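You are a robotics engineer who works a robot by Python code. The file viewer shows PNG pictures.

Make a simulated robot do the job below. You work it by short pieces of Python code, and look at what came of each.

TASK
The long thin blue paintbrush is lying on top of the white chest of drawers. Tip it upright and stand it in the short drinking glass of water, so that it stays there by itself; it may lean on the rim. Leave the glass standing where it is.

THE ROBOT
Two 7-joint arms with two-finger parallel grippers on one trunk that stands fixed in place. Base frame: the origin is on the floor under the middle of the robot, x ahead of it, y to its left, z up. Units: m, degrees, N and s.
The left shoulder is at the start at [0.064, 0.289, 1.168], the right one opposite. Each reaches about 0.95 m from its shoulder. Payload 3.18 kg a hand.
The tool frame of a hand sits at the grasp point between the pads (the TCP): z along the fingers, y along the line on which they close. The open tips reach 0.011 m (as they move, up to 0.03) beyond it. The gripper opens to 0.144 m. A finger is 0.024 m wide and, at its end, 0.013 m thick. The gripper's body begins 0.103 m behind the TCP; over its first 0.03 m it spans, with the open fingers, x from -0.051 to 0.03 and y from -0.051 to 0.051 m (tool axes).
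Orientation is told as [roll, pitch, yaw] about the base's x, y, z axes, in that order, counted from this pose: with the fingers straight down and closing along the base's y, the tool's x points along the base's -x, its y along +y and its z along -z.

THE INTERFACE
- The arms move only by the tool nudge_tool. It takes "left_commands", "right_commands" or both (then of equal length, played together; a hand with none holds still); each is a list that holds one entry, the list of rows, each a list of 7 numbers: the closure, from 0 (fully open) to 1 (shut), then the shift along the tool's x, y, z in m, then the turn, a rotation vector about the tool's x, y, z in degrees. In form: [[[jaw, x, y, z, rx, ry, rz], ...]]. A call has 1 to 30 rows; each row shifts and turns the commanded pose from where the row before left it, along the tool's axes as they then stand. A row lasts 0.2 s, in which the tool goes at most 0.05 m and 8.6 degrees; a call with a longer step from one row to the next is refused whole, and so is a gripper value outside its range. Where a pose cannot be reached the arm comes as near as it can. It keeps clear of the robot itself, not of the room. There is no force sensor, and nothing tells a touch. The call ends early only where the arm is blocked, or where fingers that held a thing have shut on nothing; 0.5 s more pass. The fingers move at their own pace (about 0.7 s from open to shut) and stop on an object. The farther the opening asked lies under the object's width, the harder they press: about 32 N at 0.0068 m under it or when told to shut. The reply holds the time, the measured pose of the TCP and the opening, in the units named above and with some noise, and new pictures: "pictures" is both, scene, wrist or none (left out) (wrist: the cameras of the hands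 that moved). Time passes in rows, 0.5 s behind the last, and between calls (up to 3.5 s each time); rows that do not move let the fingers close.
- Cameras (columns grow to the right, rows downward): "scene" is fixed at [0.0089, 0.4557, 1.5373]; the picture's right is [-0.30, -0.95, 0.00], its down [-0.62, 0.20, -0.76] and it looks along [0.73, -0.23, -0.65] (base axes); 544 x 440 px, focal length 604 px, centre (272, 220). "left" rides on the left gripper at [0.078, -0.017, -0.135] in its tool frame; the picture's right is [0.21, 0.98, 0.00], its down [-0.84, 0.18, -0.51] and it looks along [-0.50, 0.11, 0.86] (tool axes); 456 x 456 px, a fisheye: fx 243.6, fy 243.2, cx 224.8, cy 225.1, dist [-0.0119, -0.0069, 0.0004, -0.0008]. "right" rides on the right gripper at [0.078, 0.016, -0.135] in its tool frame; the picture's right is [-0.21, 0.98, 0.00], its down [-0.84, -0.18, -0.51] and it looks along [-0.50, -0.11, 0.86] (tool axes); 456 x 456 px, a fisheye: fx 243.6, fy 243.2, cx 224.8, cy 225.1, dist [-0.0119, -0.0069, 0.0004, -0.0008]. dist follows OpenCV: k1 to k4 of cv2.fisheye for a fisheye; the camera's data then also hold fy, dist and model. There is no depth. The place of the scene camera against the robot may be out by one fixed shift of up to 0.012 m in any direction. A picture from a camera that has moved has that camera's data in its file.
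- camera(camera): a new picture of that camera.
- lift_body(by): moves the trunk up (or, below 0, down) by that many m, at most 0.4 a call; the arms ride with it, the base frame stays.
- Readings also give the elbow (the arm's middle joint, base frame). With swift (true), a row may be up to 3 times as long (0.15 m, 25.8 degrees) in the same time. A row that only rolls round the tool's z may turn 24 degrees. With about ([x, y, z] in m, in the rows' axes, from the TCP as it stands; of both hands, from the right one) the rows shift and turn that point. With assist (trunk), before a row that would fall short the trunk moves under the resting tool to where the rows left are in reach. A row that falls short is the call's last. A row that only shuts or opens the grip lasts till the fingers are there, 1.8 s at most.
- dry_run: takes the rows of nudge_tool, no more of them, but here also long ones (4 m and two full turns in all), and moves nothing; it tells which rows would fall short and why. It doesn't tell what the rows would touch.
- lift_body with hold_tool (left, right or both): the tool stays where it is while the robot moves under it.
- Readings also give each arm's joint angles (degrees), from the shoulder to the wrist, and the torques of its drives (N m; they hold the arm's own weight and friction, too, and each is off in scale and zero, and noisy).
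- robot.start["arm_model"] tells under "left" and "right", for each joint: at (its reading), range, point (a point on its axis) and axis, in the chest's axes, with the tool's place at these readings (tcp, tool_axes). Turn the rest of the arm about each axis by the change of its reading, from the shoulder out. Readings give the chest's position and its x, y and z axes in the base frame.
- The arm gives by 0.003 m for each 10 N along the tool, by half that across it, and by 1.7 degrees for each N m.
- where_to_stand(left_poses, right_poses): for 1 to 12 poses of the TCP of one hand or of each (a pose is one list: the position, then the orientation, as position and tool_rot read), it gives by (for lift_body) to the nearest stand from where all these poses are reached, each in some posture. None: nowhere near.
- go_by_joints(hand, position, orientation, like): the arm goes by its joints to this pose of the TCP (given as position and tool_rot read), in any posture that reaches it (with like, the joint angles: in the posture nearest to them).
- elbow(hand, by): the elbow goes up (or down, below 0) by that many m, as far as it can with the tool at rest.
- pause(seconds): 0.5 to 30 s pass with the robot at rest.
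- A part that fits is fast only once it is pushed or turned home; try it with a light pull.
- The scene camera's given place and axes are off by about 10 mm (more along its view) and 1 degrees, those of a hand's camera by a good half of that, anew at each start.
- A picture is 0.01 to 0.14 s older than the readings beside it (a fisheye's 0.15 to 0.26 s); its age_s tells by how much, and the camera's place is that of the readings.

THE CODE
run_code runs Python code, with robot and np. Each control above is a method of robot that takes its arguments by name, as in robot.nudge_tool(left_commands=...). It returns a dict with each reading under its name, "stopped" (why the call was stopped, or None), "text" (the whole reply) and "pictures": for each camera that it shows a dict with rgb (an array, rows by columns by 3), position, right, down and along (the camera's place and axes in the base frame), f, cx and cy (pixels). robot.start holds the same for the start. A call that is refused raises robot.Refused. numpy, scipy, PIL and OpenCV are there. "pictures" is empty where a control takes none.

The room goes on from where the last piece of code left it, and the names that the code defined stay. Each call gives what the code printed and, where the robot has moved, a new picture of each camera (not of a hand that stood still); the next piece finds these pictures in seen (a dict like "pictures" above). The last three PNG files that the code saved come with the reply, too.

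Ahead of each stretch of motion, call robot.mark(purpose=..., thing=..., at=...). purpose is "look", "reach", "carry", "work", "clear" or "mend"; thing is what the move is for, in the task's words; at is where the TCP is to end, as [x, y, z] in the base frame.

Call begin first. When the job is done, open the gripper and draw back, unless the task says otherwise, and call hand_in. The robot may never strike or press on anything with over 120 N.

Request:
begin()

```text
The code runs in /workdir/runs/start0.
time_s: 0.0
left_position: [0.4296, 0.4858, 1.1545]
left_tool_rot: [-0.1, -0.1, 0.1]
left_opening: 0.1443
left_joint angles: [2.5, 130.6, 9.1, 104.7, 163.5, -103.9, 49.7]
left_joint torques: [11.05, 12.47, 8.53, -6.55, 0.09, 0.05, 0.14]
left_elbow: [0.1005, 0.5631, 1.4094]
right_position: [0.4102, 0.0803, 1.1351]
right_tool_rot: [0.0, 0.1, -0.1]
right_opening: 0.1435
right_joint angles: [128.6, -0.6, -93.0, 86.9, -89.6, 108.0, -128.3]
right_joint torques: [14.75, 6.36, 9.94, -7.71, -0.04, -0.04, -0.02]
right_elbow: [0.3646, -0.2508, 1.3758]
trunk travel left (down, up): [-0.25, 0.12]
chest position: [0.0434, 0.0, 1.1695]
chest axes: [[0.9978, 0.0004, -0.0665], [-0.0004, 1.0, 0.0], [0.0665, 0.0, 0.9978]]
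at 0 s; pictures: scene, right, left
```

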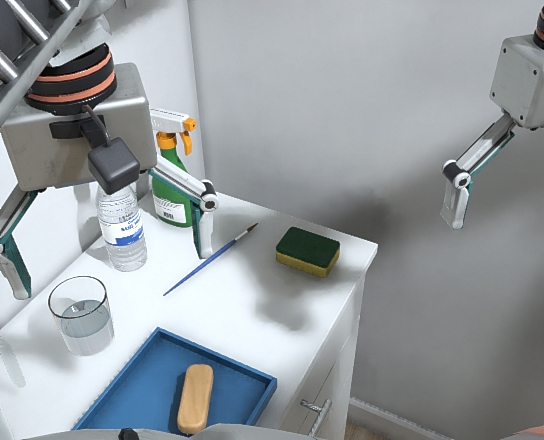

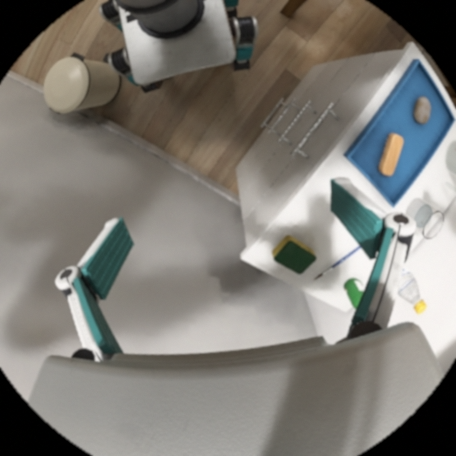

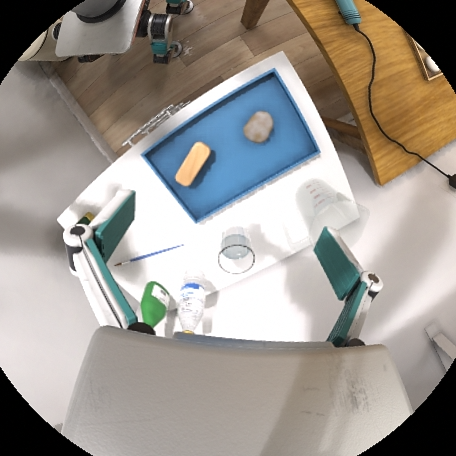

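```python
from PIL import Image
import cv2, json
S=robot.start
print(S.keys())
for k,p in S['pictures'].items():
    print(k,{a:(b if a!='rgb' else b.shape) for a,b in p.items()})
print(S['arm_model'])
def save(p,name,box=None,s=2):
    im=Image.fromarray(p['rgb'])
    if box: im=im.crop(box)
    im=im.resize((int(im.width*s),int(im.height*s)),Image.BICUBIC); im.save(name)
save(S['pictures']['scene'],'a.png',(0,150,400,440),3)
save(S['pictures']['left'],'b.png',(80,140,380,360),4)
save(S['pictures']['right'],'c.png',(256,130,456,330),5)
```

```text
dict_keys(['stopped', 'text', 'time_s', 'left_position', 'left_tool_rot', 'left_opening', 'left_joint angles', 'left_joint torques', 'left_elbow', 'right_position', 'right_tool_rot', 'right_opening', 'right_joint angles', 'right_joint torques', 'right_elbow', 'trunk travel left (down, up)', 'chest position', 'chest axes', 'pictures', 'arm_model'])
scene {'position': array([0.0089, 0.4557, 1.5373]), 'right': array([-0.3032, -0.9529,  0.    ]), 'down': array([-0.6177,  0.1966, -0.7615]), 'along': array([ 0.7256, -0.2309, -0.6482]), 'f': 604.4, 'cx': 272.0, 'cy': 220.0, 'age_s': 0.058, 'rgb': (440, 544, 3)}
right {'position': array([0.3326, 0.0973, 1.2695]), 'right': array([2.087e-01, 9.780e-01, 3.000e-04]), 'down': array([ 0.8432, -0.1801,  0.5066]), 'along': array([ 0.4955, -0.1053, -0.8622]), 'f': 243.6, 'cx': 224.8, 'cy': 225.1, 'fy': 243.2, 'dist': array([-0.0119, -0.0069,  0.0004, -0.0008]), 'model': 'fisheye', 'age_s': 0.174, 'rgb': (456, 456, 3)}
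left {'position': array([0.3521, 0.4689, 1.2894]), 'right': array([-2.109e-01,  9.775e-01,  1.000e-04]), 'down': array([0.8421, 0.1817, 0.5078]), 'along': array([ 0.4964,  0.1073, -0.8615]), 'f': 243.6, 'cx': 224.8, 'cy': 225.1, 'fy': 243.2, 'dist': array([-0.0119, -0.0069,  0.0004, -0.0008]), 'model': 'fisheye', 'age_s': 0.243, 'rgb': (456, 456, 3)}
{'left': {'at': [2.54, 130.56, 9.14, 104.67, 163.5, -103.89, 49.69], 'range': [[-66.0, 170.0], [-23.0, 147.0], [-147.0, 147.0], [2.0, 144.0], [-164.0, 164.0], [-164.0, 164.0], [-172.0, 172.0]], 'point': [[0.02, 0.2156, 0.0], [0.02, 0.2886, 0.0], [0.0169, 0.3715, 0.0709], [0.0402, 0.5619, 0.2416], [0.1499, 0.5526, 0.2619], [0.3684, 0.4859, 0.2606], [0.3722, 0.4859, 0.2057]], 'axis': [[0.0, -1.0, 0.0], [0.999, 0.0, 0.0442], [0.0288, -0.7598, -0.6496], [0.1918, 0.642, -0.7424], [-0.9563, 0.2923, 0.0057], [-0.6918, -0.5611, 0.4544], [-0.0675, -0.0002, 0.9977]], 'slides': [False, False, False, False, False, False, False], 'tcp': [0.3854, 0.4859, 0.0102], 'tool_axes': [[-0.9977, -0.0013, -0.0675], [-0.0013, 1.0, 0.0001], [0.0675, 0.0002, -0.9977]]}, 'right': {'at': [128.57, -0.6, -93.02, 86.91, -89.58, 107.99, -128.34], 'range': [[-66.0, 170.0], [-23.0, 147.0], [-147.0, 147.0], [2.0, 144.0], [-164.0, 164.0], [-164.0, 164.0], [-172.0, 172.0]], 'point': [[0.02, -0.2156, 0.0], [0.02, -0.2886, 0.0], [0.1054, -0.2874, 0.0681], [0.3054, -0.2535, 0.2254], [0.3369, -0.1476, 0.2435], [0.3522, 0.0803, 0.2403], [0.3558, 0.0803, 0.1854]], 'axis': [[0.0, -1.0, 0.0], [0.6234, 0.0, -0.7819], [0.7818, 0.0105, 0.6234], [-0.623, 0.0527, 0.7805], [0.0668, 0.9977, -0.014], [-0.6454, 0.5369, -0.5433], [0.0652, 0.0002, -0.9979]], 'slides': [False, False, False, False, False, False, False], 'tcp': [0.3686, 0.0804, -0.0102], 'tool_axes': [[-0.9979, -0.0005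, -0.0652], [-0.0005, 1.0, 0.0001], [0.0652, 0.0002, -0.9979]]}}
at 0 s; pictures: a.png, b.png, c.png
```

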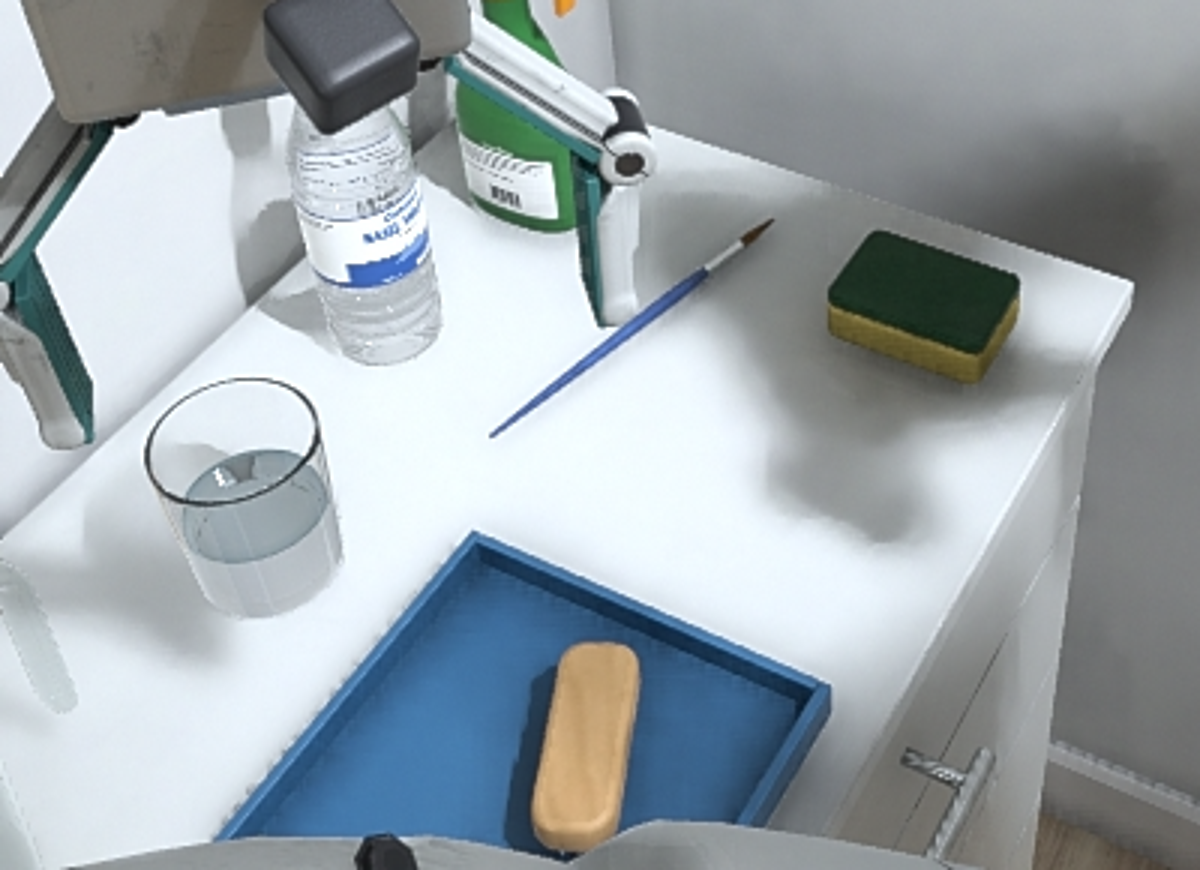

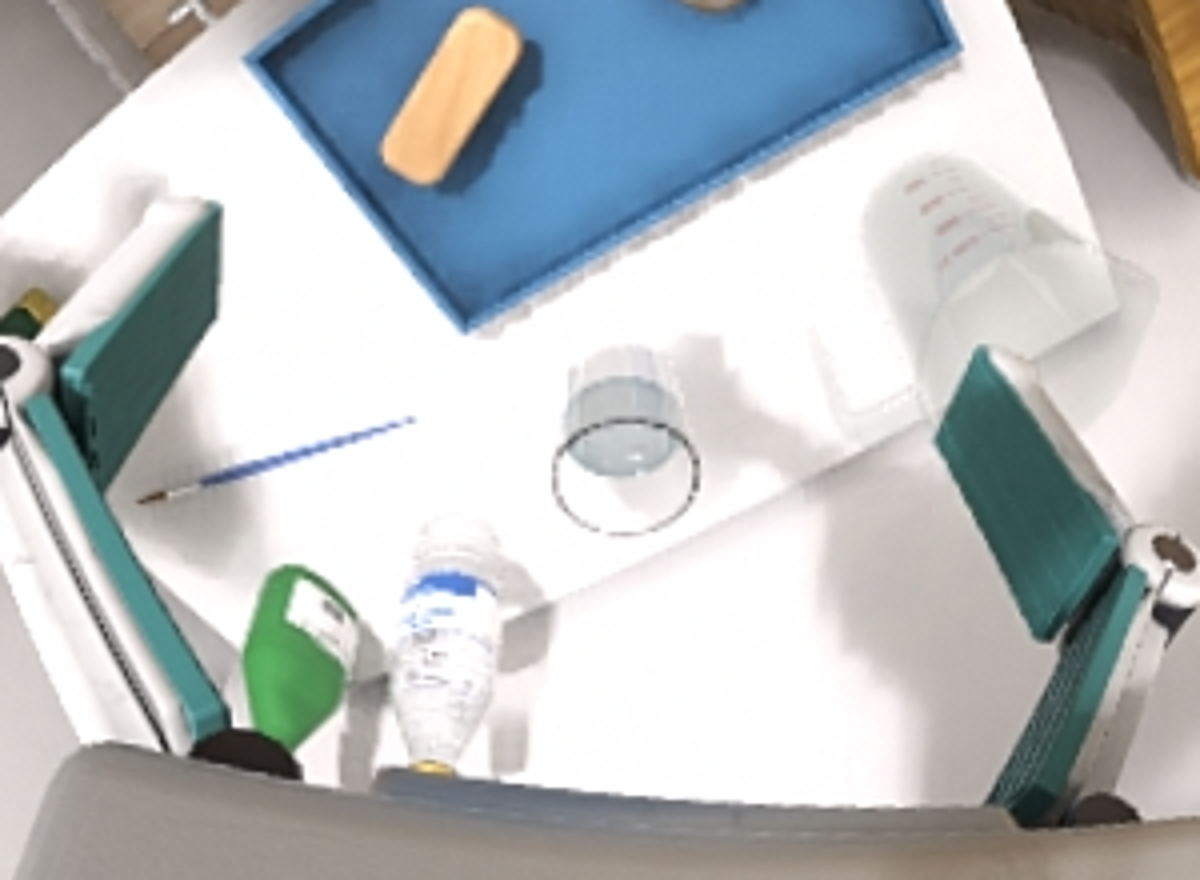

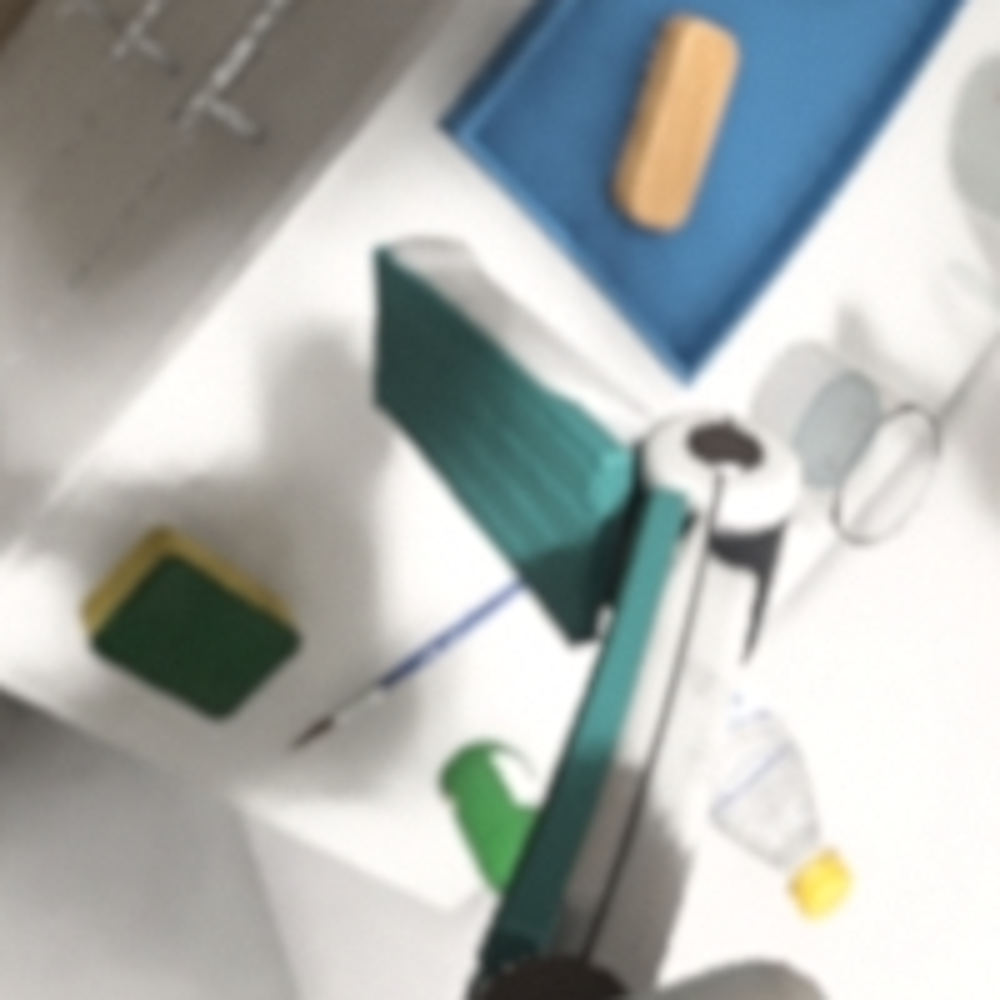

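```python
from scipy.spatial.transform import Rotation as Rot
from scipy.optimize import least_squares
def ray(p,u,v):
    if p.get('model')=='fisheye':
        x=(u-p['cx'])/p['f']; y=(v-p['cy'])/p['fy']; td=np.hypot(x,y); k=p['dist']; t=td
        for _ in range(20):
            t=td/(1+k[0]*t**2+k[1]*t**4+k[2]*t**6+k[3]*t**8)
        d=np.array([x/td*np.sin(t),y/td*np.sin(t),np.cos(t)])
    else:
        d=np.array([(u-p['cx'])/p['f'],(v-p['cy'])/p['f'],1])
    w=d[0]*p['right']+d[1]*p['down']+d[2]*p['along']
    return np.array(p['position']),w/np.linalg.norm(w)
def proj(p,X):
    d=np.array(X)-p['position']; c=np.array([d@p['right'],d@p['down'],d@p['along']])
    if p.get('model')=='fisheye':
        r=np.hypot(c[0],c[1]); t=np.arctan2(r,c[2]); k=p['dist']; td=t*(1+k[0]*t**2+k[1]*t**4+k[2]*t**6+k[3]*t**8)
        return np.array([p['cx']+p['f']*td*c[0]/r,p['cy']+p['fy']*td*c[1]/r])
    return np.array([p['cx']+p['f']*c[0]/c[2],p['cy']+p['f']*c[1]/c[2]])
def tri(obs):
    A=np.zeros((3,3));b=np.zeros(3);R=[ray(*o) for o in obs]
    for o,d in R:
        M=np.eye(3)-np.outer(d,d);A+=M;b+=M@o
    X=np.linalg.solve(A,b)
    return X.round(4),[round(float(np.linalg.norm(np.cross(X-o,d))),4) for o,d in R]
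def onz(p,u,v,z):
    o,d=ray(p,u,v); return (o+d*(z-o[2])/d[2]).round(4)
sc,L0,R0=[S['pictures'][k] for k in('scene','left','right')]
A=lambda x,y:(sc,x/3,150+y/3)
B=lambda x,y:(L0,80+x/4-.5,140+y/4-.5)
C=lambda x,y:(R0,256+x/5-.5,130+y/5-.5)
pts={'tip':[A(774,219),B(137,503),C(292,748)],
'end':[A(490,436),B(415,419)],
'ferr':[A(707,269),B(200,484),C(383,685)],
'tray1':[A(474,531),B(467,334),C(688,385)],
'tray2':[A(830,686),B(245,60),C(440,125)],
'rim':[A(233,441),B(626,476),C(886,474)],
'water':[A(255,506),B(622,426),C(838,428)],
'sponge':[A(877,230),C(222,720)],
'cap':[B(432,780),C(820,885)],
}
for k,o in pts.items():
    print(k,tri(o), tri(o[:2])[0], tri(o[1:])[0] if len(o)>2 else '')
```

```text
tip (array([0.8195, 0.2402, 0.8095]), [0.0158, 0.0129, 0.0046]) [0.9554 0.1892 0.6822] [0.8327 0.2475 0.7949]
end (array([0.7299, 0.4295, 0.774 ]), [0.0099, 0.0099]) [0.7299 0.4295 0.774 ] 
ferr (array([0.7835, 0.2912, 0.8139]), [0.0148, 0.0128, 0.0046]) [0.9017 0.2549 0.6977] [0.7963 0.2994 0.799 ]
tray1 (array([0.6223, 0.4526, 0.8273]), [0.012, 0.0118, 0.0015]) [0.6386 0.452  0.8057] [0.6316 0.4639 0.8144]
tray2 (array([0.4873, 0.3119, 0.8161]), [0.0148, 0.0151, 0.0078]) [0.5166 0.2961 0.7624] [0.492 0.321 0.804]
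rim (array([0.6513, 0.5494, 0.8955]), [0.0071, 0.0078, 0.0008]) [0.6252 0.5443 0.9254] [0.6592 0.5594 0.8863]
water (array([0.6491, 0.5485, 0.8523]), [0.0077, 0.0081, 0.0004]) [0.6379 0.5463 0.8663] [0.6572 0.5584 0.8428]
sponge (array([0.7284, 0.1901, 0.8676]), [0.0022, 0.0022]) [0.7284 0.1901 0.8676] 
cap (array([0.8124, 0.4847, 0.9958]), [0.0049, 0.0049]) [0.8124 0.4847 0.9958]
at 0 s; pictures: none, as the robot has not moved
```

```python
def avg(cam,n=4):
    ps=[robot.camera(camera=cam)['pictures'][cam] for _ in range(n)]
    p=dict(ps[-1]); p['rgb']=np.mean([q['rgb'].astype(float) for q in ps],0).round().astype(np.uint8)
    for k in('position','right','down','along'): p[k]=np.mean([q[k] for q in ps],0)
    return p
sc=avg('scene',3);L0=avg('left',3);R0=avg('right',3)
print(L0['position'],L0['along'],R0['position'],R0['along'])
save(sc,'a.png',None,2.5);save(L0,'b.png',(40,30,400,360),3.5);save(R0,'c.png',(30,30,456,370),3)
```

```text
[0.3521 0.4689 1.2894] [ 0.4964  0.1073 -0.8615] [0.3326 0.0973 1.2695] [ 0.4955 -0.1053 -0.8622]
at 0 s; pictures: a.png, b.png, c.png
```

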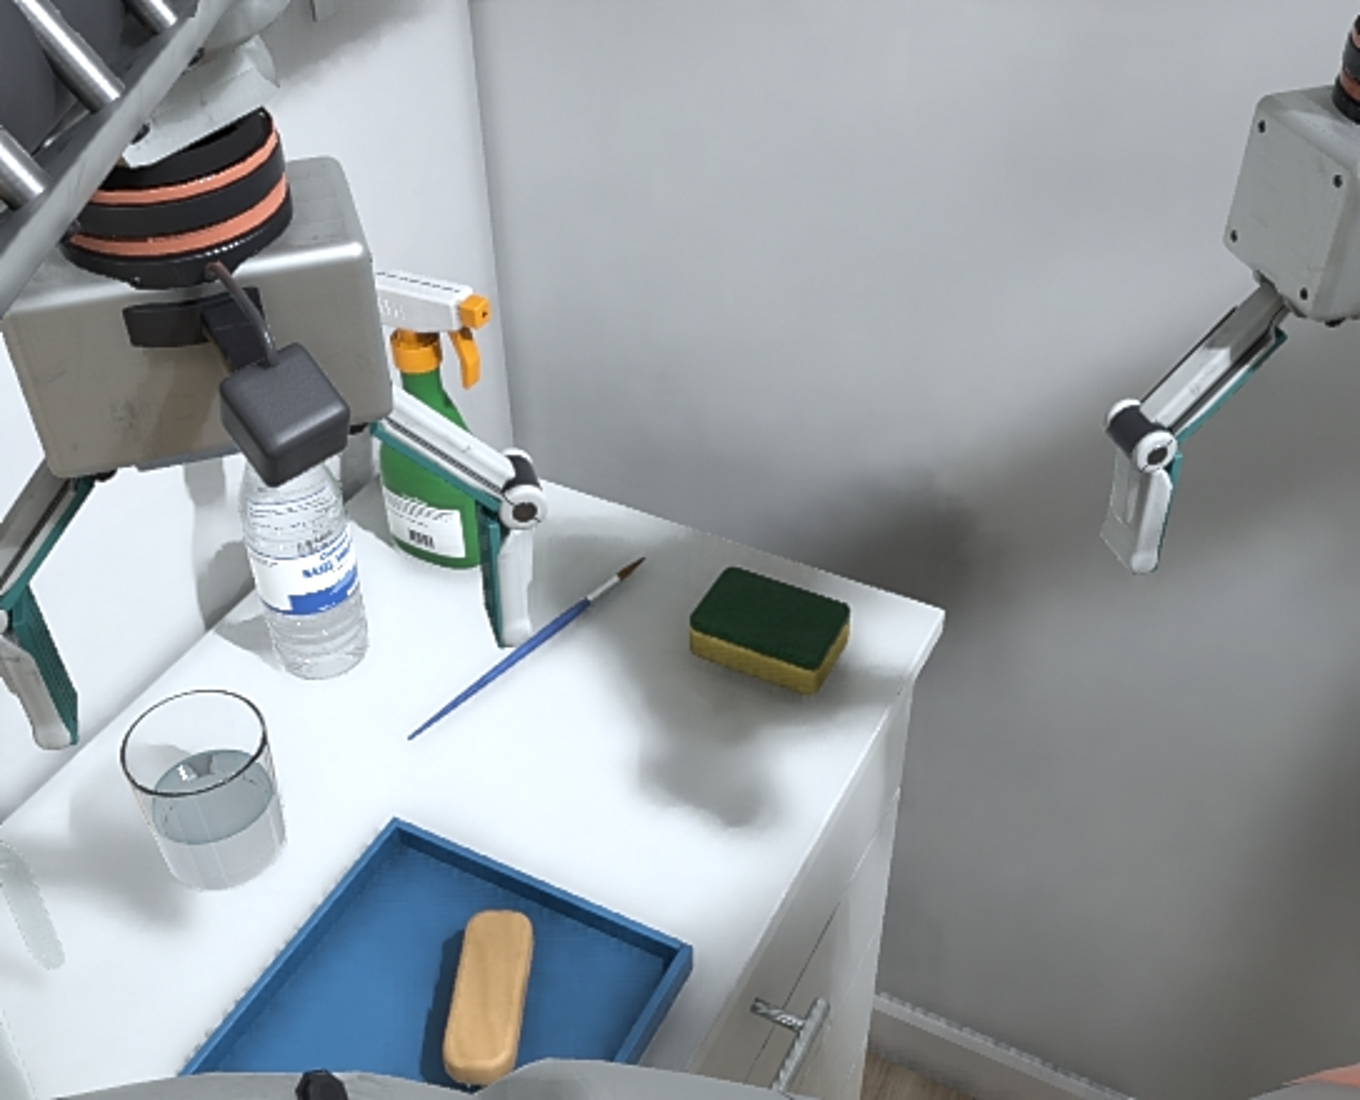

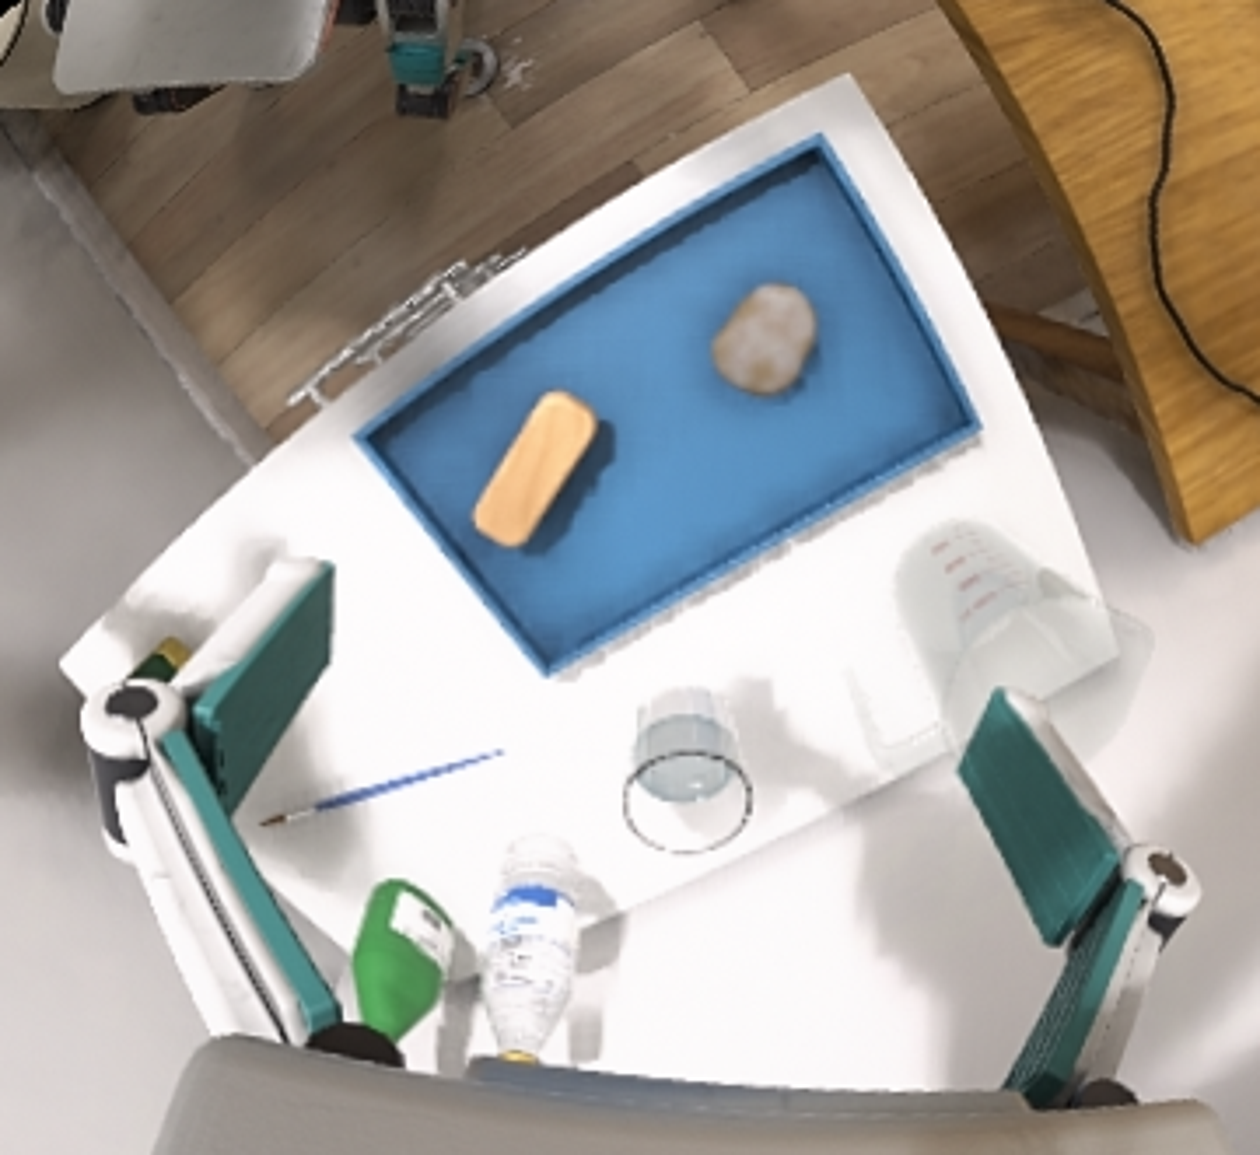

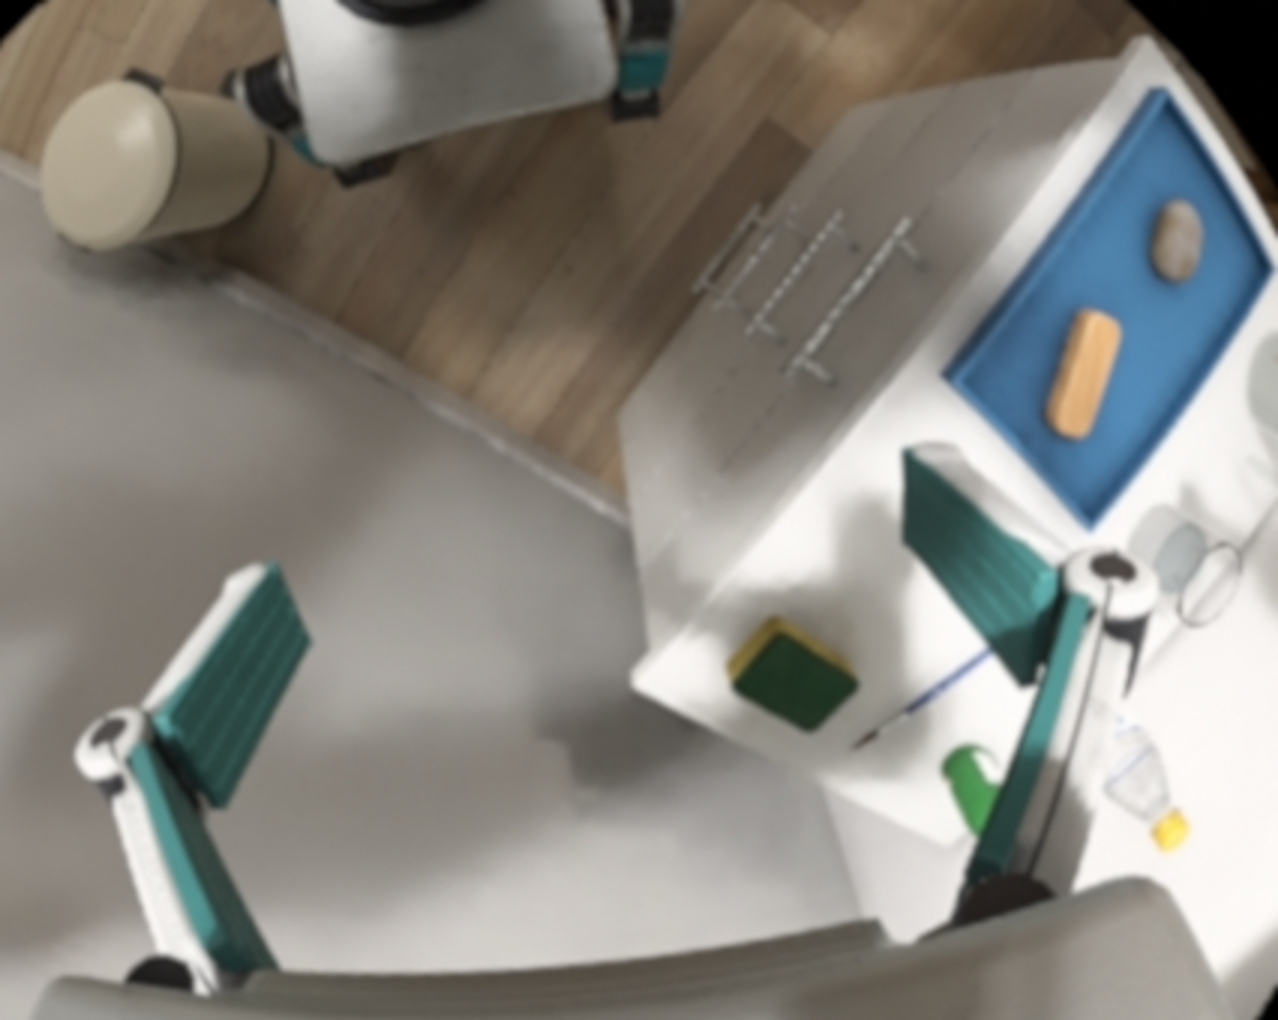

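```python
Rb=np.diag([-1.,1,-1])
def Rtool(rpy): return Rot.from_euler('xyz',rpy,degrees=True).as_matrix()@Rb
def rpy_of(R): return Rot.from_matrix(R@Rb).as_euler('xyz',degrees=True)
def corr(p,c):
    q=dict(p); M=np.stack([p['right'],p['down'],p['along']],1)
    q['position']=p['position']+M@c[:3]; M2=M@Rot.from_rotvec(c[3:6]).as_matrix()
    q['right'],q['down'],q['along']=M2.T; return q
views={'s':(sc,0),'l':(L0,1),'r':(R0,2)}
a=lambda x,y:('s',x/2.5,y/2.5)
b=lambda x,y:('l',40+x/3.5-.5,30+y/3.5-.5)
c=lambda x,y:('r',30+x/3-.5,30+y/3-.5)
W={'tip':[a(645,557),b(260,825),c(853,749)],
'end':[a(408,739),b(504,751)],
'ferr':[a(589,599),b(317,807),c(908,711)],
'tray1':[a(395,817),b(548,677),c(1091,530)],
'tray2':[a(692,947),b(353,437),c(942,375)],
'tray3':[b(821,132),c(1162,87)],
'tray4':[b(982,428),c(1275,268)],
'ch1':[a(944,610),b(59,662),c(632,682)],
'ch2':[b(848,73),c(1147,36)],
'rim':[a(194,742),b(688,802),c(1210,584)],
'water':[a(213,797),b(684,758),c(1181,557)],
'stone':[b(765,339),c(1177,240)],
'soap':[a(489,986),b(536,470),c(1088,374)],
}
poseL0=(np.array(S['left_position']),Rtool(S['left_tool_rot']));poseR0=(np.array(S['right_position']),Rtool(S['right_tool_rot']))
# finger obs: (pose, kind, sx, sy, obs)
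F=[(poseL0,'t',1,-1,b(332,564)),(poseL0,'t',-1,-1,b(332,655)),(poseL0,'k',1,-1,b(131,703)),(poseL0,'t',1,1,b(1000,688)),(poseL0,'t',-1,1,b(958,770)),(poseL0,'k',1,1,b(1166,866)),
(poseR0,'t',1,-1,c(275,565)),(poseR0,'t',-1,-1,c(311,641)),(poseR0,'k',1,-1,c(108,734)),(poseR0,'t',1,1,c(905,450)),(poseR0,'t',-1,1,c(904,538)),(poseR0,'k',1,1,c(1113,567)),
(poseL0,'t',1,-1,a(501,645)),(poseL0,'k',1,-1,a(525,511)),(poseL0,'t',1,1,a(77,742)),(poseL0,'t',-1,1,a(77,690)),(poseR0,'t',1,1,a(1157,570)),(poseR0,'k',1,1,a(1157,454))]
def BA(verbose=True):
    names=list(W)
    X0=np.concatenate([tri([(views[o[0]][0],o[1],o[2]) for o in W[n]])[0] for n in names])
    def res(x,rep=False):
        cs=x[:18].reshape(3,6); g=x[18:24]; P=dict(zip(names,x[24:].reshape(-1,3)))
        V={k:corr(p,cs[i]) for k,(p,i) in views.items()}; r=[]
        for n in names:
            for o in W[n]:
                e=proj(V[o[0]],P[n])-o[1:]; r+=list(e/0.6)
                if rep and np.abs(e).max()>1: print(n,o[0],e.round(1))
        for (t,R),k,sx,sy,o in F:
            q=g[:3] if k=='t' else g[3:]
            e=proj(V[o[0]],t+R@(q*[sx,sy,1]))-o[1:]; r+=list(e/1.0)
            if rep and np.abs(e).max()>1.3: print(k,sx,sy,o[0],e.round(1))
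        r+=list(cs[0,:3]/.012)+list(cs[0,3:]/.015)
        for i in(1,2): r+=list(cs[i,:3]/.005)+list(cs[i,3:]/.009)
        r+=list((g[:3]-[.012,.072,.011])/[.001,.0005,.001])
        for u,v in[('tray1','tray2'),('tray1','tray3'),('tray1','tray4'),('ch1','ch2')]: r.append((P[u][2]-P[v][2])/.0005)
        for u in('tip','end','ferr'): r.append((P[u][2]-P['ch1'][2]-.0035)/.002)
        r+=list((P['rim'][:2]-P['water'][:2])/.001)
        return np.array(r)
    s=least_squares(res,np.r_[np.zeros(18),.012,.072,.011,.012,.085,-.04,X0],loss='soft_l1',x_scale=.01)
    x=s.x; sd=np.sqrt(np.diag(np.linalg.inv(s.jac.T@s.jac)))
    res(x,True); cs=x[:18].reshape(3,6); P=dict(zip(names,x[24:].reshape(-1,3)))
    if verbose:
        print('cost',s.cost);print(cs[:,:3].round(4),np.degrees(cs[:,3:]).round(2),x[18:24].round(4))
        for i,n in enumerate(names): print(n,P[n].round(4),sd[24+3*i:27+3*i].round(4))
    return cs,P
cs,P=BA()
scc,Lc,Rc=corr(sc,cs[0]),corr(L0,cs[1]),corr(R0,cs[2])
zt=P['ch1'][2]
print('back edge',onz(scc,*a(0,825)[1:],zt),onz(scc,*a(250,595)[1:],zt),onz(Lc,*b(1118,655)[1:],zt),onz(Rc,*c(945,845)[1:],zt))
print('rim',[onz(scc,*a(*q)[1:],P['rim'][2]) for q in[(121,755),(267,730)]],[onz(Lc,*b(*q)[1:],P['rim'][2]) for q in[(624,803),(752,801)]])
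print('glass bottom front',onz(scc,*a(215,889)[1:],zt),onz(Lc,*b(680,686)[1:],zt))
print('bottle front',onz(scc,*a(325,679)[1:],zt),'cap',tri([(Lc,*b(518,1065)[1:]),(Rc,*c(1170,830)[1:])]))
print('spray front',onz(scc,*a(460,568)[1:],zt),onz(scc,*a(400,548)[1:],zt))
print('jug',onz(Lc,*b(895,590)[1:],zt),onz(Lc,*b(950,520)[1:],zt),tri([(scc,*a(55,965)[1:]),(Lc,*b(850,665)[1:])]),tri([(scc,*a(8,845)[1:]),(Lc,*b(885,765)[1:])]))
print('sponge',[onz(scc,*a(*q)[1:],zt+.03) for q in[(731,567),(690,622),(850,603),(815,670)]])
```

```text
tray2 r [2.2 2.1]
t -1 -1 l [-0.7  1.5]
t -1 1 s [-0.   1.3]
cost 24.91233843325712
[[-0.0197 -0.0024  0.0206]
 [-0.0052 -0.0025 -0.0104]
 [-0.0016  0.0034  0.0068]] [[-0.78  0.1   0.33]
 [ 0.31  0.2   0.4 ]
 [ 0.11  0.3  -0.39]] [ 0.0114  0.0724  0.011   0.0121  0.086  -0.0489]
tip [0.8191 0.2435 0.8032] [0.0058 0.0022 0.0046]
end [0.6997 0.4372 0.8023] [0.005  0.0022 0.0048]
ferr [0.7867 0.2946 0.804 ] [0.0055 0.0022 0.0048]
tray1 [0.627  0.4572 0.816 ] [0.0037 0.002  0.0041]
tray2 [0.487  0.3165 0.8159] [0.003  0.0017 0.0041]
tray3 [0.2627 0.5428 0.8159] [0.0025 0.0021 0.0041]
tray4 [0.404 0.683 0.816] [0.0025 0.0032 0.0041]
ch1 [0.7036 0.06   0.7991] [0.0047 0.0026 0.0044]
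ch2 [0.2182 0.5525 0.7991] [0.0027 0.0023 0.0044]
rim [0.6562 0.5556 0.8865] [0.0036 0.0022 0.0039]
water [0.656  0.5554 0.8393] [0.0037 0.0022 0.0044]
stone [0.3876 0.5406 0.8168] [0.0023 0.0022 0.0047]
soap [0.4865 0.4295 0.8324] [0.0025 0.0014 0.0035]
back edge [0.7098 0.6849 0.7991] [0.8709 0.5195 0.7991] [0.533  0.8626 0.7991] [1.015  0.3667 0.7991]
rim [array([0.6591, 0.5955, 0.8865]), array([0.6527, 0.516 , 0.8865])] [array([0.6643, 0.5171, 0.8865]), array([0.6474, 0.5938, 0.8865])]
glass bottom front [0.6214 0.5651 0.7991] [0.6257 0.5466 0.7991]
bottle front [0.7717 0.4805 0.7991] cap (array([0.804 , 0.4776, 0.9977]), [0.0038, 0.0038])
spray front [0.8528 0.3724 0.7991] [0.8881 0.4097 0.7991]
jug [0.5256 0.6692 0.7991] [0.4698 0.6897 0.7991] (array([0.5712, 0.6453, 0.831 ]), [0.001, 0.001]) (array([0.5772, 0.6445, 0.9284]), [0.0023, 0.0023])
sponge [array([0.7615, 0.1981, 0.8291]), array([0.7183, 0.2422, 0.8291]), array([0.7023, 0.1341, 0.8291]), array([0.6512, 0.1798, 0.8291])]
at 0 s; pictures: none, as the robot has not moved
```

```python
print([onz(scc,*a(485,312)[1:],z) for z in(1.0,1.02,1.04)], [onz(scc,*a(417,350)[1:],z) for z in(.96,.98,1.0)])
def Rpose(az,th,flip=False):
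    # fingers point to azimuth az, th degrees below the horizontal; tool x (camera side) below/behind
    h=np.array([np.cos(np.radians(az)),np.sin(np.radians(az)),0]);Z=np.array([0,0,1.]);t=np.radians(th)
    z=h*np.cos(t)-Z*np.sin(t); x=-h*np.sin(t)-Z*np.cos(t)
    if flip:x=-x
    return np.stack([x,np.cross(z,x),z],1)
def rel(p0,R0_,p1,R1,j): return [float(j)]+list(map(float,R0_.T@(np.array(p1)-p0)))+list(map(float,Rot.from_matrix(R0_.T@R1).as_rotvec(degrees=True)))
def chain(start,ws):
    rows=[];p,R=start
    for q,Q,j in ws: rows.append(rel(p,R,q,Q,j));p,R=np.array(q),Q
    return rows
for flip in(False,True):
    ws=[([.70,.36,.98],Rpose(121.7,90,flip),.7),([.739,.373,.83],Rpose(121.7,90,flip),.7),([.70,.37,.98],Rpose(115,80,flip),.7),([.66,.56,1.07],Rpose(75,15,flip),.7),([.66,.55,.97],Rpose(75,15,flip),.7),([.67,.60,.945],Rpose(75,41,flip),.7)]
    print(flip,robot.dry_run(left_commands=[chain(poseL0,ws)])['text'])
```

```text
[array([0.8645, 0.3334, 1.    ]), array([0.8328, 0.3386, 1.02  ]), array([0.8011, 0.3438, 1.04  ])] [array([0.8958, 0.3766, 0.96  ]), array([0.8653, 0.3799, 0.98  ]), array([0.8347, 0.3832, 1.    ])]
False left hand would fall short: row 1, 2, 3, 4, 5 (row 1: joint 1, 2, 7 at its end (1 is at the shoulder); short by 0.011 m and 3.0 degrees; another posture of the arm reaches the last pose; with assist the robot looks for a place from which the rows are in reach)
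True left hand would fall short: row 1, 2, 3, 4, 5 (row 1: joint 1, 2 at its end (1 is at the shoulder); short by 0.01 m and 2.0 degrees; another posture of the arm reaches the last pose; with assist the robot looks for a place from which the rows are in reach)
at 0 s; pictures: scene
```

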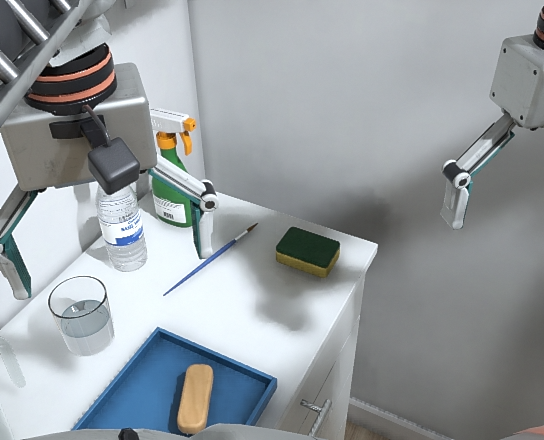

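```python
AM=S['arm_model']['left']; q0=np.array(AM['at']); PT=np.array(AM['point']); AX=np.array(AM['axis']); AX/=np.linalg.norm(AX,axis=1)[:,None]; RG=np.array(AM['range'])
cp=np.array(S['chest position']); cR=np.array(S['chest axes']).T
KK=[np.array([[0,-w[2],w[1]],[w[2],0,-w[0]],[-w[1],w[0],0]]) for w in AX]
def fk(q,full=False):
    R=np.eye(3);t=np.zeros(3);pts=[]
    for i in range(7):
        pts.append(cp+cR@(R@PT[i]+t)); an=np.radians(q[i]-q0[i])
        Ri=np.eye(3)+np.sin(an)*KK[i]+(1-np.cos(an))*KK[i]@KK[i]; t=R@(PT[i]-Ri@PT[i])+t; R=R@Ri
    p=cp+cR@(R@AM['tcp']+t); Q=cR@R@np.array(AM['tool_axes']).T
    return (p,Q,np.array(pts)) if full else (p,Q)
print(fk(q0,True))
def ik(p,R,qs,w=1e-5):
    def r(q):
        a_,b_=fk(q); return np.r_[a_-p,.3*Rot.from_matrix(b_@R.T).as_rotvec(),w*(q-qs)]
    s=least_squares(r,np.clip(qs,RG[:,0]+2.1,RG[:,1]-2.1),bounds=(RG[:,0]+2,RG[:,1]-2),max_nfev=60); return s.x,np.linalg.norm(s.fun[:6])
rng=np.random.default_rng(0)
np.set_printoptions(suppress=True,linewidth=160)
for flip in(False,True):
  for nm,p,R in[('grasp',[.739,.373,.83],Rpose(121.7,90,flip)),('over',[.66,.56,1.07],Rpose(60,15,flip)),('lean',[.68,.60,.945],Rpose(60,41,flip))]:
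    print(flip,nm)
    for i in range(14):
        q,e=ik(np.array(p),R,rng.uniform(RG[:,0],RG[:,1]))
        if e<.002: print('  ',q.round(0),fk(q,True)[2][3].round(2))
```

```text
(array([0.42843606, 0.48605416, 1.15404846]), array([[-9.9999329e-01, -1.6904900e-03,  1.0043700e-03],
       [-1.6990800e-03,  9.9999948e-01,  2.2700000e-04],
       [-1.0044500e-03,  1.8623000e-04, -9.9999381e-01]]), array([[0.06326976, 0.215608  , 1.16817   ],
       [0.06324056, 0.288608  , 1.16817   ],
       [0.06482907, 0.37150676, 1.23912017],
       [0.0993532 , 0.56191608, 1.40789518],
       [0.21016553, 0.55265996, 1.42085547],
       [0.42812506, 0.48604736, 1.40502808],
       [0.42826585, 0.48604888, 1.34999616]]))
False grasp
   [ 100.   17. -145.   35.  -63.   81.  -77.] [0.42 0.38 1.18]
   [ 100.   -3.  145.   35.   15.   81. -100.] [0.43 0.29 1.18]
   [  98.   -5.  132.   35. -104.  -84.  125.] [0.43 0.28 1.17]
   [  84.   24.  -82.   35. -130.  103.  -79.] [0.4  0.41 1.11]
   [  78.   -7.   58.   35.   86.  113. -118.] [0.42 0.27 1.08]
   [  95.   22. -121.   35.  -89.   88.  -75.] [0.41 0.4  1.16]
   [  78.   22.  -59.   35. -155.  111.  -86.] [0.4  0.4  1.09]
False over
   [  95.   57.  -96.  104.   65. -133.  149.] [0.29 0.58 1.17]
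   [ -45.  145.   23.  104.   79. -103.  164.] [0.31 0.49 1.35]
   [  56.   48.  -44.  104.  118.  136. -158.] [0.28 0.54 1.03]
False lean
   [-64. 129.  47.  88.  79. -87. 134.] [0.3  0.56 1.24]
   [ 58. -15.  45.  88. -35. -81.  34.] [0.37 0.22 0.98]
   [  46.   36.  -18.   88.   40. -123.  101.] [0.29 0.5  0.97]
   [  64.   54.  -56.   88.   62. -116.  121.] [0.28 0.57 1.07]
   [  45.   34.  -15.   88.   37. -122.   99.] [0.29 0.49 0.96]
   [  69.   55.  -63.   88.   64. -114.  123.] [0.28 0.57 1.08]
   [  92.   58.  -96.   88.   72. -103.  129.] [0.28 0.58 1.16]
   [ 120.   48. -141.   88. -146.   82.  -93.] [0.3  0.55 1.26]
   [121. -11. 142.  88. 162.  -8.  81.] [0.4  0.24 1.31]
   [ 122.   46. -145.   88. -144.   80.  -91.] [0.31 0.54 1.27]
True grasp
   [ 71.  13. -21.  35. 162. 123.  79.] [0.4  0.36 1.06]
   [ 83.  -9.  78.  35.  72. 106.  64.] [0.42 0.26 1.11]
   [  90.   23. -103.   35.  128.  -95.  -19.] [0.41 0.41 1.14]
   [ 90.  -9. 104.  35.  52.  95.  68.] [0.43 0.26 1.14]
   [  83.   23.  -77.   35. -136.  105.   99.] [0.4  0.41 1.11]
   [ 100.   17. -145.   35.  -63.   81.  103.] [0.42 0.38 1.18]
   [  71.   15.  -27.   35.   73. -122.  -14.] [0.4  0.37 1.06]
   [  70.    2.   19.   35.   27. -125.  -27.] [0.41 0.31 1.05]
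   [ 88.  24. -95.  35. 123. -98. -17.] [0.41 0.41 1.13]
   [  97.   20. -130.   35.  -79.   85.  105.] [0.41 0.39 1.17]
True over
   [ 49. -21.  31. 104.  96.  65.  -3.] [0.33 0.17 0.94]
   [ 49. -21.  31. 104.  96.  65.  -3.] [0.33 0.17 0.94]
   [ -46.  145.   23.  104.   79. -103.  -16.] [0.31 0.49 1.35]
   [ 49. -21.  31. 104.  96.  65.  -3.] [0.33 0.17 0.94]
   [ 46.  37. -26. 104. 110. 128.  13.] [0.29 0.5  0.97]
True lean
   [  50.   43.  -29.   88.   49. -122.  -71.] [0.28 0.53 1.  ]
   [ 52.  45. -33.  88. 148. 121.  28.] [0.28 0.54 1.01]
   [ 57.  50. -44.  88. 156. 119.  36.] [0.28 0.55 1.04]
   [  43.   18.    4.   88.   15. -116. -102.] [0.31 0.4  0.92]
   [ -51.  145.   17.   88. -129.   65.  101.] [0.33 0.49 1.32]
   [  93.   58.  -97.   88.   72. -103.  -51.] [0.28 0.58 1.16]
   [  95.   57. -101.   88.   73. -102.  -51.] [0.28 0.58 1.17]
   [  49.   41.  -26.   88.   47. -122.  -73.] [0.28 0.52 0.99]
   [ -51.  145.   16.   88. -129.   65.  101.] [0.33 0.49 1.32]
   [ 119.   49. -140.   88. -147.   83.   86.] [0.3  0.55 1.26]
   [ -51.  145.   16.   88. -129.   65.  101.] [0.33 0.49 1.32]
   [118. -13. 138.  88.  11.   7.  47.] [0.4  0.23 1.3 ]
   [ 64. -20.  55.  88.  96.  72. -14.] [0.38 0.19 1.01]
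at 0 s; pictures: none, as the robot has not moved
```

```python
Rg=Rpose(121.7,90,True); print(rpy_of(Rg))
pre=np.array([.67,.37,1.04])
for seed in([85,45,-85,70,120,-105,-15],[70,45,-60,70,110,-110,-15],[100,45,-105,70,135,-100,-15]):
    qp,e=ik(pre,Rg,np.array(seed,float)); print(qp.round(1),e)
    for s in np.linspace(0,1,7):
        p,R,pp=fk(q0+(qp-q0)*s,True); print('   ',p.round(3),R[:,2].round(2),'elbow',pp[3].round(2),'wall',round((1.393-p[0]-p[1])/1.414,3))
    q=qp
    for p,R in[([.739,.373,.93],Rg),([.739,.373,.83],Rg),([.70,.37,.98],Rpose(115,80,True)),([.66,.46,1.06],Rpose(95,45,True)),([.66,.56,1.07],Rpose(75,15,True)),([.66,.55,.97],Rpose(75,15,True)),([.67,.60,.945],Rpose(75,41,True))]:
        q,e=ik(np.array(p),R,q); print('  ->',q.round(0),round(e,4),fk(q,True)[2][[3,5]].round(2).tolist())
print(robot.where_to_stand(left_poses=[list(pre)+list(rpy_of(Rg)),[.739,.373,.825]+list(rpy_of(Rg)),[.66,.56,1.07]+list(rpy_of(Rpose(75,15,True))),[.67,.60,.945]+list(rpy_of(Rpose(75,41,True)))])['text'])
```

```text
[  0.    0.  -58.3]
[ 106.8   38.5  -92.9   64.9  139.5 -122.8   10.9] 1.6408865917609007e-06
    [0.428 0.486 1.154] [ 0.  0. -1.] elbow [0.1  0.56 1.41] wall 0.338
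    [0.414 0.579 1.123] [ 0.11 -0.18 -0.98] elbow [0.05 0.62 1.32] wall 0.283
    [0.427 0.607 1.049] [ 0.15 -0.36 -0.92] elbow [0.06 0.65 1.23] wall 0.254
    [0.477 0.57  0.98 ] [ 0.1  -0.48 -0.87] elbow [0.12 0.65 1.15] wall 0.244
    [0.546 0.495 0.951] [-0.   -0.47 -0.88] elbow [0.21 0.62 1.13] wall 0.248
    [0.613 0.419 0.97 ] [-0.06 -0.31 -0.95] elbow [0.3  0.56 1.16] wall 0.255
    [0.67 0.37 1.04] [ 0.  0. -1.] elbow [0.36 0.49 1.23] wall 0.25
  -> [  96.   26.  -93.   39.  128. -110.  -10.] 0.0 [[0.4, 0.42, 1.18], [0.74, 0.37, 1.18]]
  -> [ 88.  24. -94.  35. 122. -98. -17.] 0.0 [[0.41, 0.41, 1.13], [0.74, 0.37, 1.08]]
  -> [ 104.   28. -101.   51.  135. -121.   -2.] 0.0 [[0.4, 0.43, 1.22], [0.72, 0.33, 1.23]]
  -> [ 114.   29. -117.   68.  132. -141.   -1.] 0.0 [[0.38, 0.44, 1.27], [0.68, 0.28, 1.24]]
  -> [ 114.   42. -125.   91.   93. -138.   -9.] 0.0 [[0.34, 0.51, 1.25], [0.6, 0.33, 1.13]]
  -> [ 104.   38. -128.   87.   88. -133.   -3.] 0.0 [[0.36, 0.49, 1.2], [0.6, 0.32, 1.03]]
  -> [ 104.   49. -117.   80.   88. -108.  -34.] 0.0 [[0.32, 0.54, 1.2], [0.62, 0.42, 1.11]]
[  99.1   38.   -78.    64.9  136.7 -133.7   18.1] 2.4821435335695833e-06
    [0.428 0.486 1.154] [ 0.  0. -1.] elbow [0.1  0.56 1.41] wall 0.338
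    [0.415 0.579 1.128] [ 0.11 -0.16 -0.98] elbow [0.05 0.62 1.32] wall 0.282
    [0.425 0.614 1.06 ] [ 0.14 -0.31 -0.94] elbow [0.06 0.65 1.23] wall 0.251
    [0.472 0.587 0.992] [ 0.1  -0.42 -0.9 ] elbow [0.12 0.65 1.15] wall 0.236
    [0.541 0.519 0.959] [ 0.01 -0.42 -0.91] elbow [0.21 0.62 1.12] wall 0.235
    [0.611 0.438 0.975] [-0.05 -0.28 -0.96] elbow [0.3  0.56 1.14] wall 0.243
    [0.67 0.37 1.04] [ 0.  0. -1.] elbow [0.37 0.49 1.2 ] wall 0.25
  -> [  91.   25.  -79.   39.  119. -116.   -7.] 0.0 [[0.41, 0.42, 1.16], [0.74, 0.37, 1.18]]
  -> [  84.   24.  -80.   35.  112. -103.  -15.] 0.0 [[0.4, 0.41, 1.11], [0.74, 0.37, 1.08]]
  -> [  99.   28.  -89.   51.  131. -128.    3.] 0.0 [[0.4, 0.43, 1.2], [0.72, 0.33, 1.23]]
  -> [ 111.   30. -109.   68.  132. -149.    4.] 0.0 [[0.38, 0.45, 1.25], [0.68, 0.28, 1.24]]
  -> [ 108.   44. -117.   91.   91. -144.   -8.] 0.0 [[0.34, 0.52, 1.23], [0.6, 0.33, 1.13]]
  -> [  99.   41. -120.   87.   86. -138.   -3.] 0.0 [[0.36, 0.5, 1.18], [0.6, 0.32, 1.03]]
  -> [ 100.   50. -109.   80.   85. -112.  -34.] 0.0 [[0.32, 0.55, 1.18], [0.62, 0.42, 1.11]]
[ 115.1   37.2 -109.2   64.9  144.4 -112.2    3.5] 1.0370250953072026e-06
    [0.428 0.486 1.154] [ 0.  0. -1.] elbow [0.1  0.56 1.41] wall 0.338
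    [0.412 0.578 1.116] [ 0.12 -0.22 -0.97] elbow [0.05 0.62 1.32] wall 0.285
    [0.429 0.595 1.035] [ 0.16 -0.42 -0.89] elbow [0.06 0.65 1.22] wall 0.261
    [0.484 0.545 0.966] [ 0.09 -0.55 -0.83] elbow [0.13 0.65 1.15] wall 0.258
    [0.552 0.462 0.94 ] [-0.02 -0.54 -0.84] elbow [0.22 0.62 1.13] wall 0.268
    [0.614 0.394 0.962] [-0.09 -0.35 -0.93] elbow [0.31 0.56 1.18] wall 0.272
    [0.67 0.37 1.04] [ 0.  0. -1.] elbow [0.35 0.49 1.27] wall 0.25
  -> [ 101.   25. -108.   39.  138. -103.  -14.] 0.0 [[0.4, 0.41, 1.2], [0.74, 0.37, 1.18]]
  -> [  92.   23. -109.   35.  133.  -92.  -20.] 0.0 [[0.41, 0.4, 1.15], [0.74, 0.37, 1.08]]
  -> [ 109.   26. -114.   51.  142. -113.   -7.] 0.0 [[0.39, 0.42, 1.24], [0.72, 0.33, 1.23]]
  -> [ 119.   26. -127.   68.  133. -131.   -7.] 0.0 [[0.38, 0.43, 1.3], [0.68, 0.28, 1.24]]
  -> [ 120.   37. -137.   91.   95. -129.   -9.] 0.0 [[0.34, 0.49, 1.28], [0.6, 0.33, 1.13]]
  -> [ 110.   34. -138.   87.   91. -125.   -3.] 0.0 [[0.37, 0.47, 1.23], [0.6, 0.32, 1.03]]
  -> [ 111.   46. -127.   80.   90. -101.  -34.] 0.0 [[0.33, 0.53, 1.23], [0.62, 0.42, 1.11]]
by: -0.2
at 0 s; pictures: scene
```

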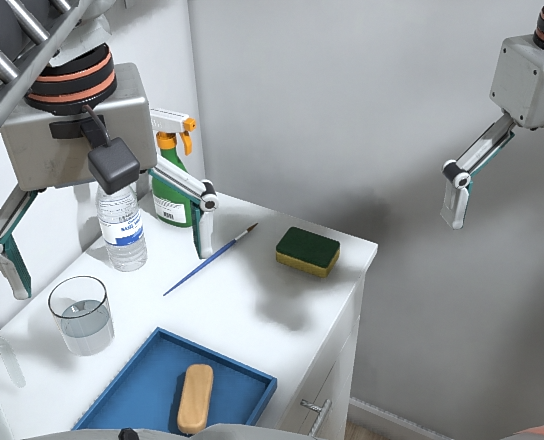

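```python
def wts(p,R): return robot.where_to_stand(left_poses=[list(map(float,p))+list(map(float,rpy_of(R)))])['text']
for p,az,th in[(pre,121.7,90),([.739,.373,.93],121.7,90),([.739,.373,.825],121.7,90),([.739,.373,.825],121.7,80),([.70,.37,.98],115,80),([.66,.46,1.06],95,45),([.66,.56,1.07],75,15),([.66,.56,1.07],55,15),([.66,.56,1.07],45,15),([.66,.56,1.07],30,15),([.66,.56,1.07],60,25),([.66,.55,.97],75,15),([.66,.55,.97],55,15),([.67,.60,.945],75,41),([.67,.60,.945],55,41)]:
    print(p,az,th,wts(p,Rpose(az,th,True)),wts(p,Rpose(az,th,False)))
```

```text
[0.67 0.37 1.04] 121.7 90 by: -0.2 by: -0.2
[0.739, 0.373, 0.93] 121.7 90 by: -0.2 by: -0.2
[0.739, 0.373, 0.825] 121.7 90 by: -0.2 by: -0.2
[0.739, 0.373, 0.825] 121.7 80 by: -0.2 by: -0.2
[0.7, 0.37, 0.98] 115 80 by: -0.2 by: -0.2
[0.66, 0.46, 1.06] 95 45 by: -0.2 by: -0.2
[0.66, 0.56, 1.07] 75 15 by: 0.0 by: 0.0
[0.66, 0.56, 1.07] 55 15 by: 0.0 by: 0.0
[0.66, 0.56, 1.07] 45 15 by: 0.0 by: 0.0
[0.66, 0.56, 1.07] 30 15 by: 0.0 by: 0.0
[0.66, 0.56, 1.07] 60 25 by: 0.0 by: 0.0
[0.66, 0.55, 0.97] 75 15 by: 0.0 by: 0.0
[0.66, 0.55, 0.97] 55 15 by: 0.0 by: 0.0
[0.67, 0.6, 0.945] 75 41 by: -0.1 by: -0.1
[0.67, 0.6, 0.945] 55 41 by: 0.0 by: 0.0
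at 0 s; pictures: scene
```

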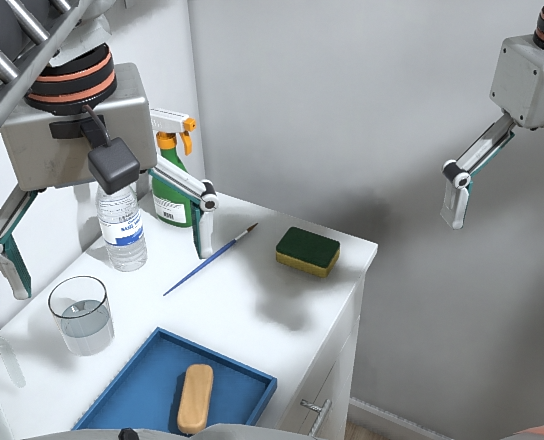

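```python
for p,az,th in[(pre,121.7,90),([.62,.37,1.04],121.7,90),([.739,.373,.93],121.7,90),([.739,.373,.825],121.7,90),([.66,.46,1.06],95,45),([.66,.56,1.07],75,15),([.67,.60,.945],75,41)]:
    print(p,az,th,robot.dry_run(left_commands=[chain(poseL0,[(p,Rpose(az,th,True),.7)])])['text'])
```

```text
[0.67 0.37 1.04] 121.7 90 every row is in reach
[0.62, 0.37, 1.04] 121.7 90 every row is in reach
[0.739, 0.373, 0.93] 121.7 90 left hand would fall short: row 1 (row 1: joint 1, 2 at its end (1 is at the shoulder); short by 0.055 m and 8.0 degrees; another posture of the arm reaches the last pose; with assist the robot looks for a place from which the rows are in reach)
[0.739, 0.373, 0.825] 121.7 90 left hand would fall short: row 1 (row 1: joint 1, 2 at its end (1 is at the shoulder); short by 0.092 m and 11.0 degrees; another posture of the arm reaches the last pose; with assist the robot looks for a place from which the rows are in reach)
[0.66, 0.46, 1.06] 95 45 left hand would fall short: row 1 (row 1: joint 1, 2 at its end (1 is at the shoulder); short by 0.024 m and 9.0 degrees; another posture of the arm reaches the last pose; with assist the robot looks for a place from which the rows are in reach)
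[0.66, 0.56, 1.07] 75 15 every row is in reach
[0.67, 0.6, 0.945] 75 41 every row is in reach
at 0 s; pictures: scene
```

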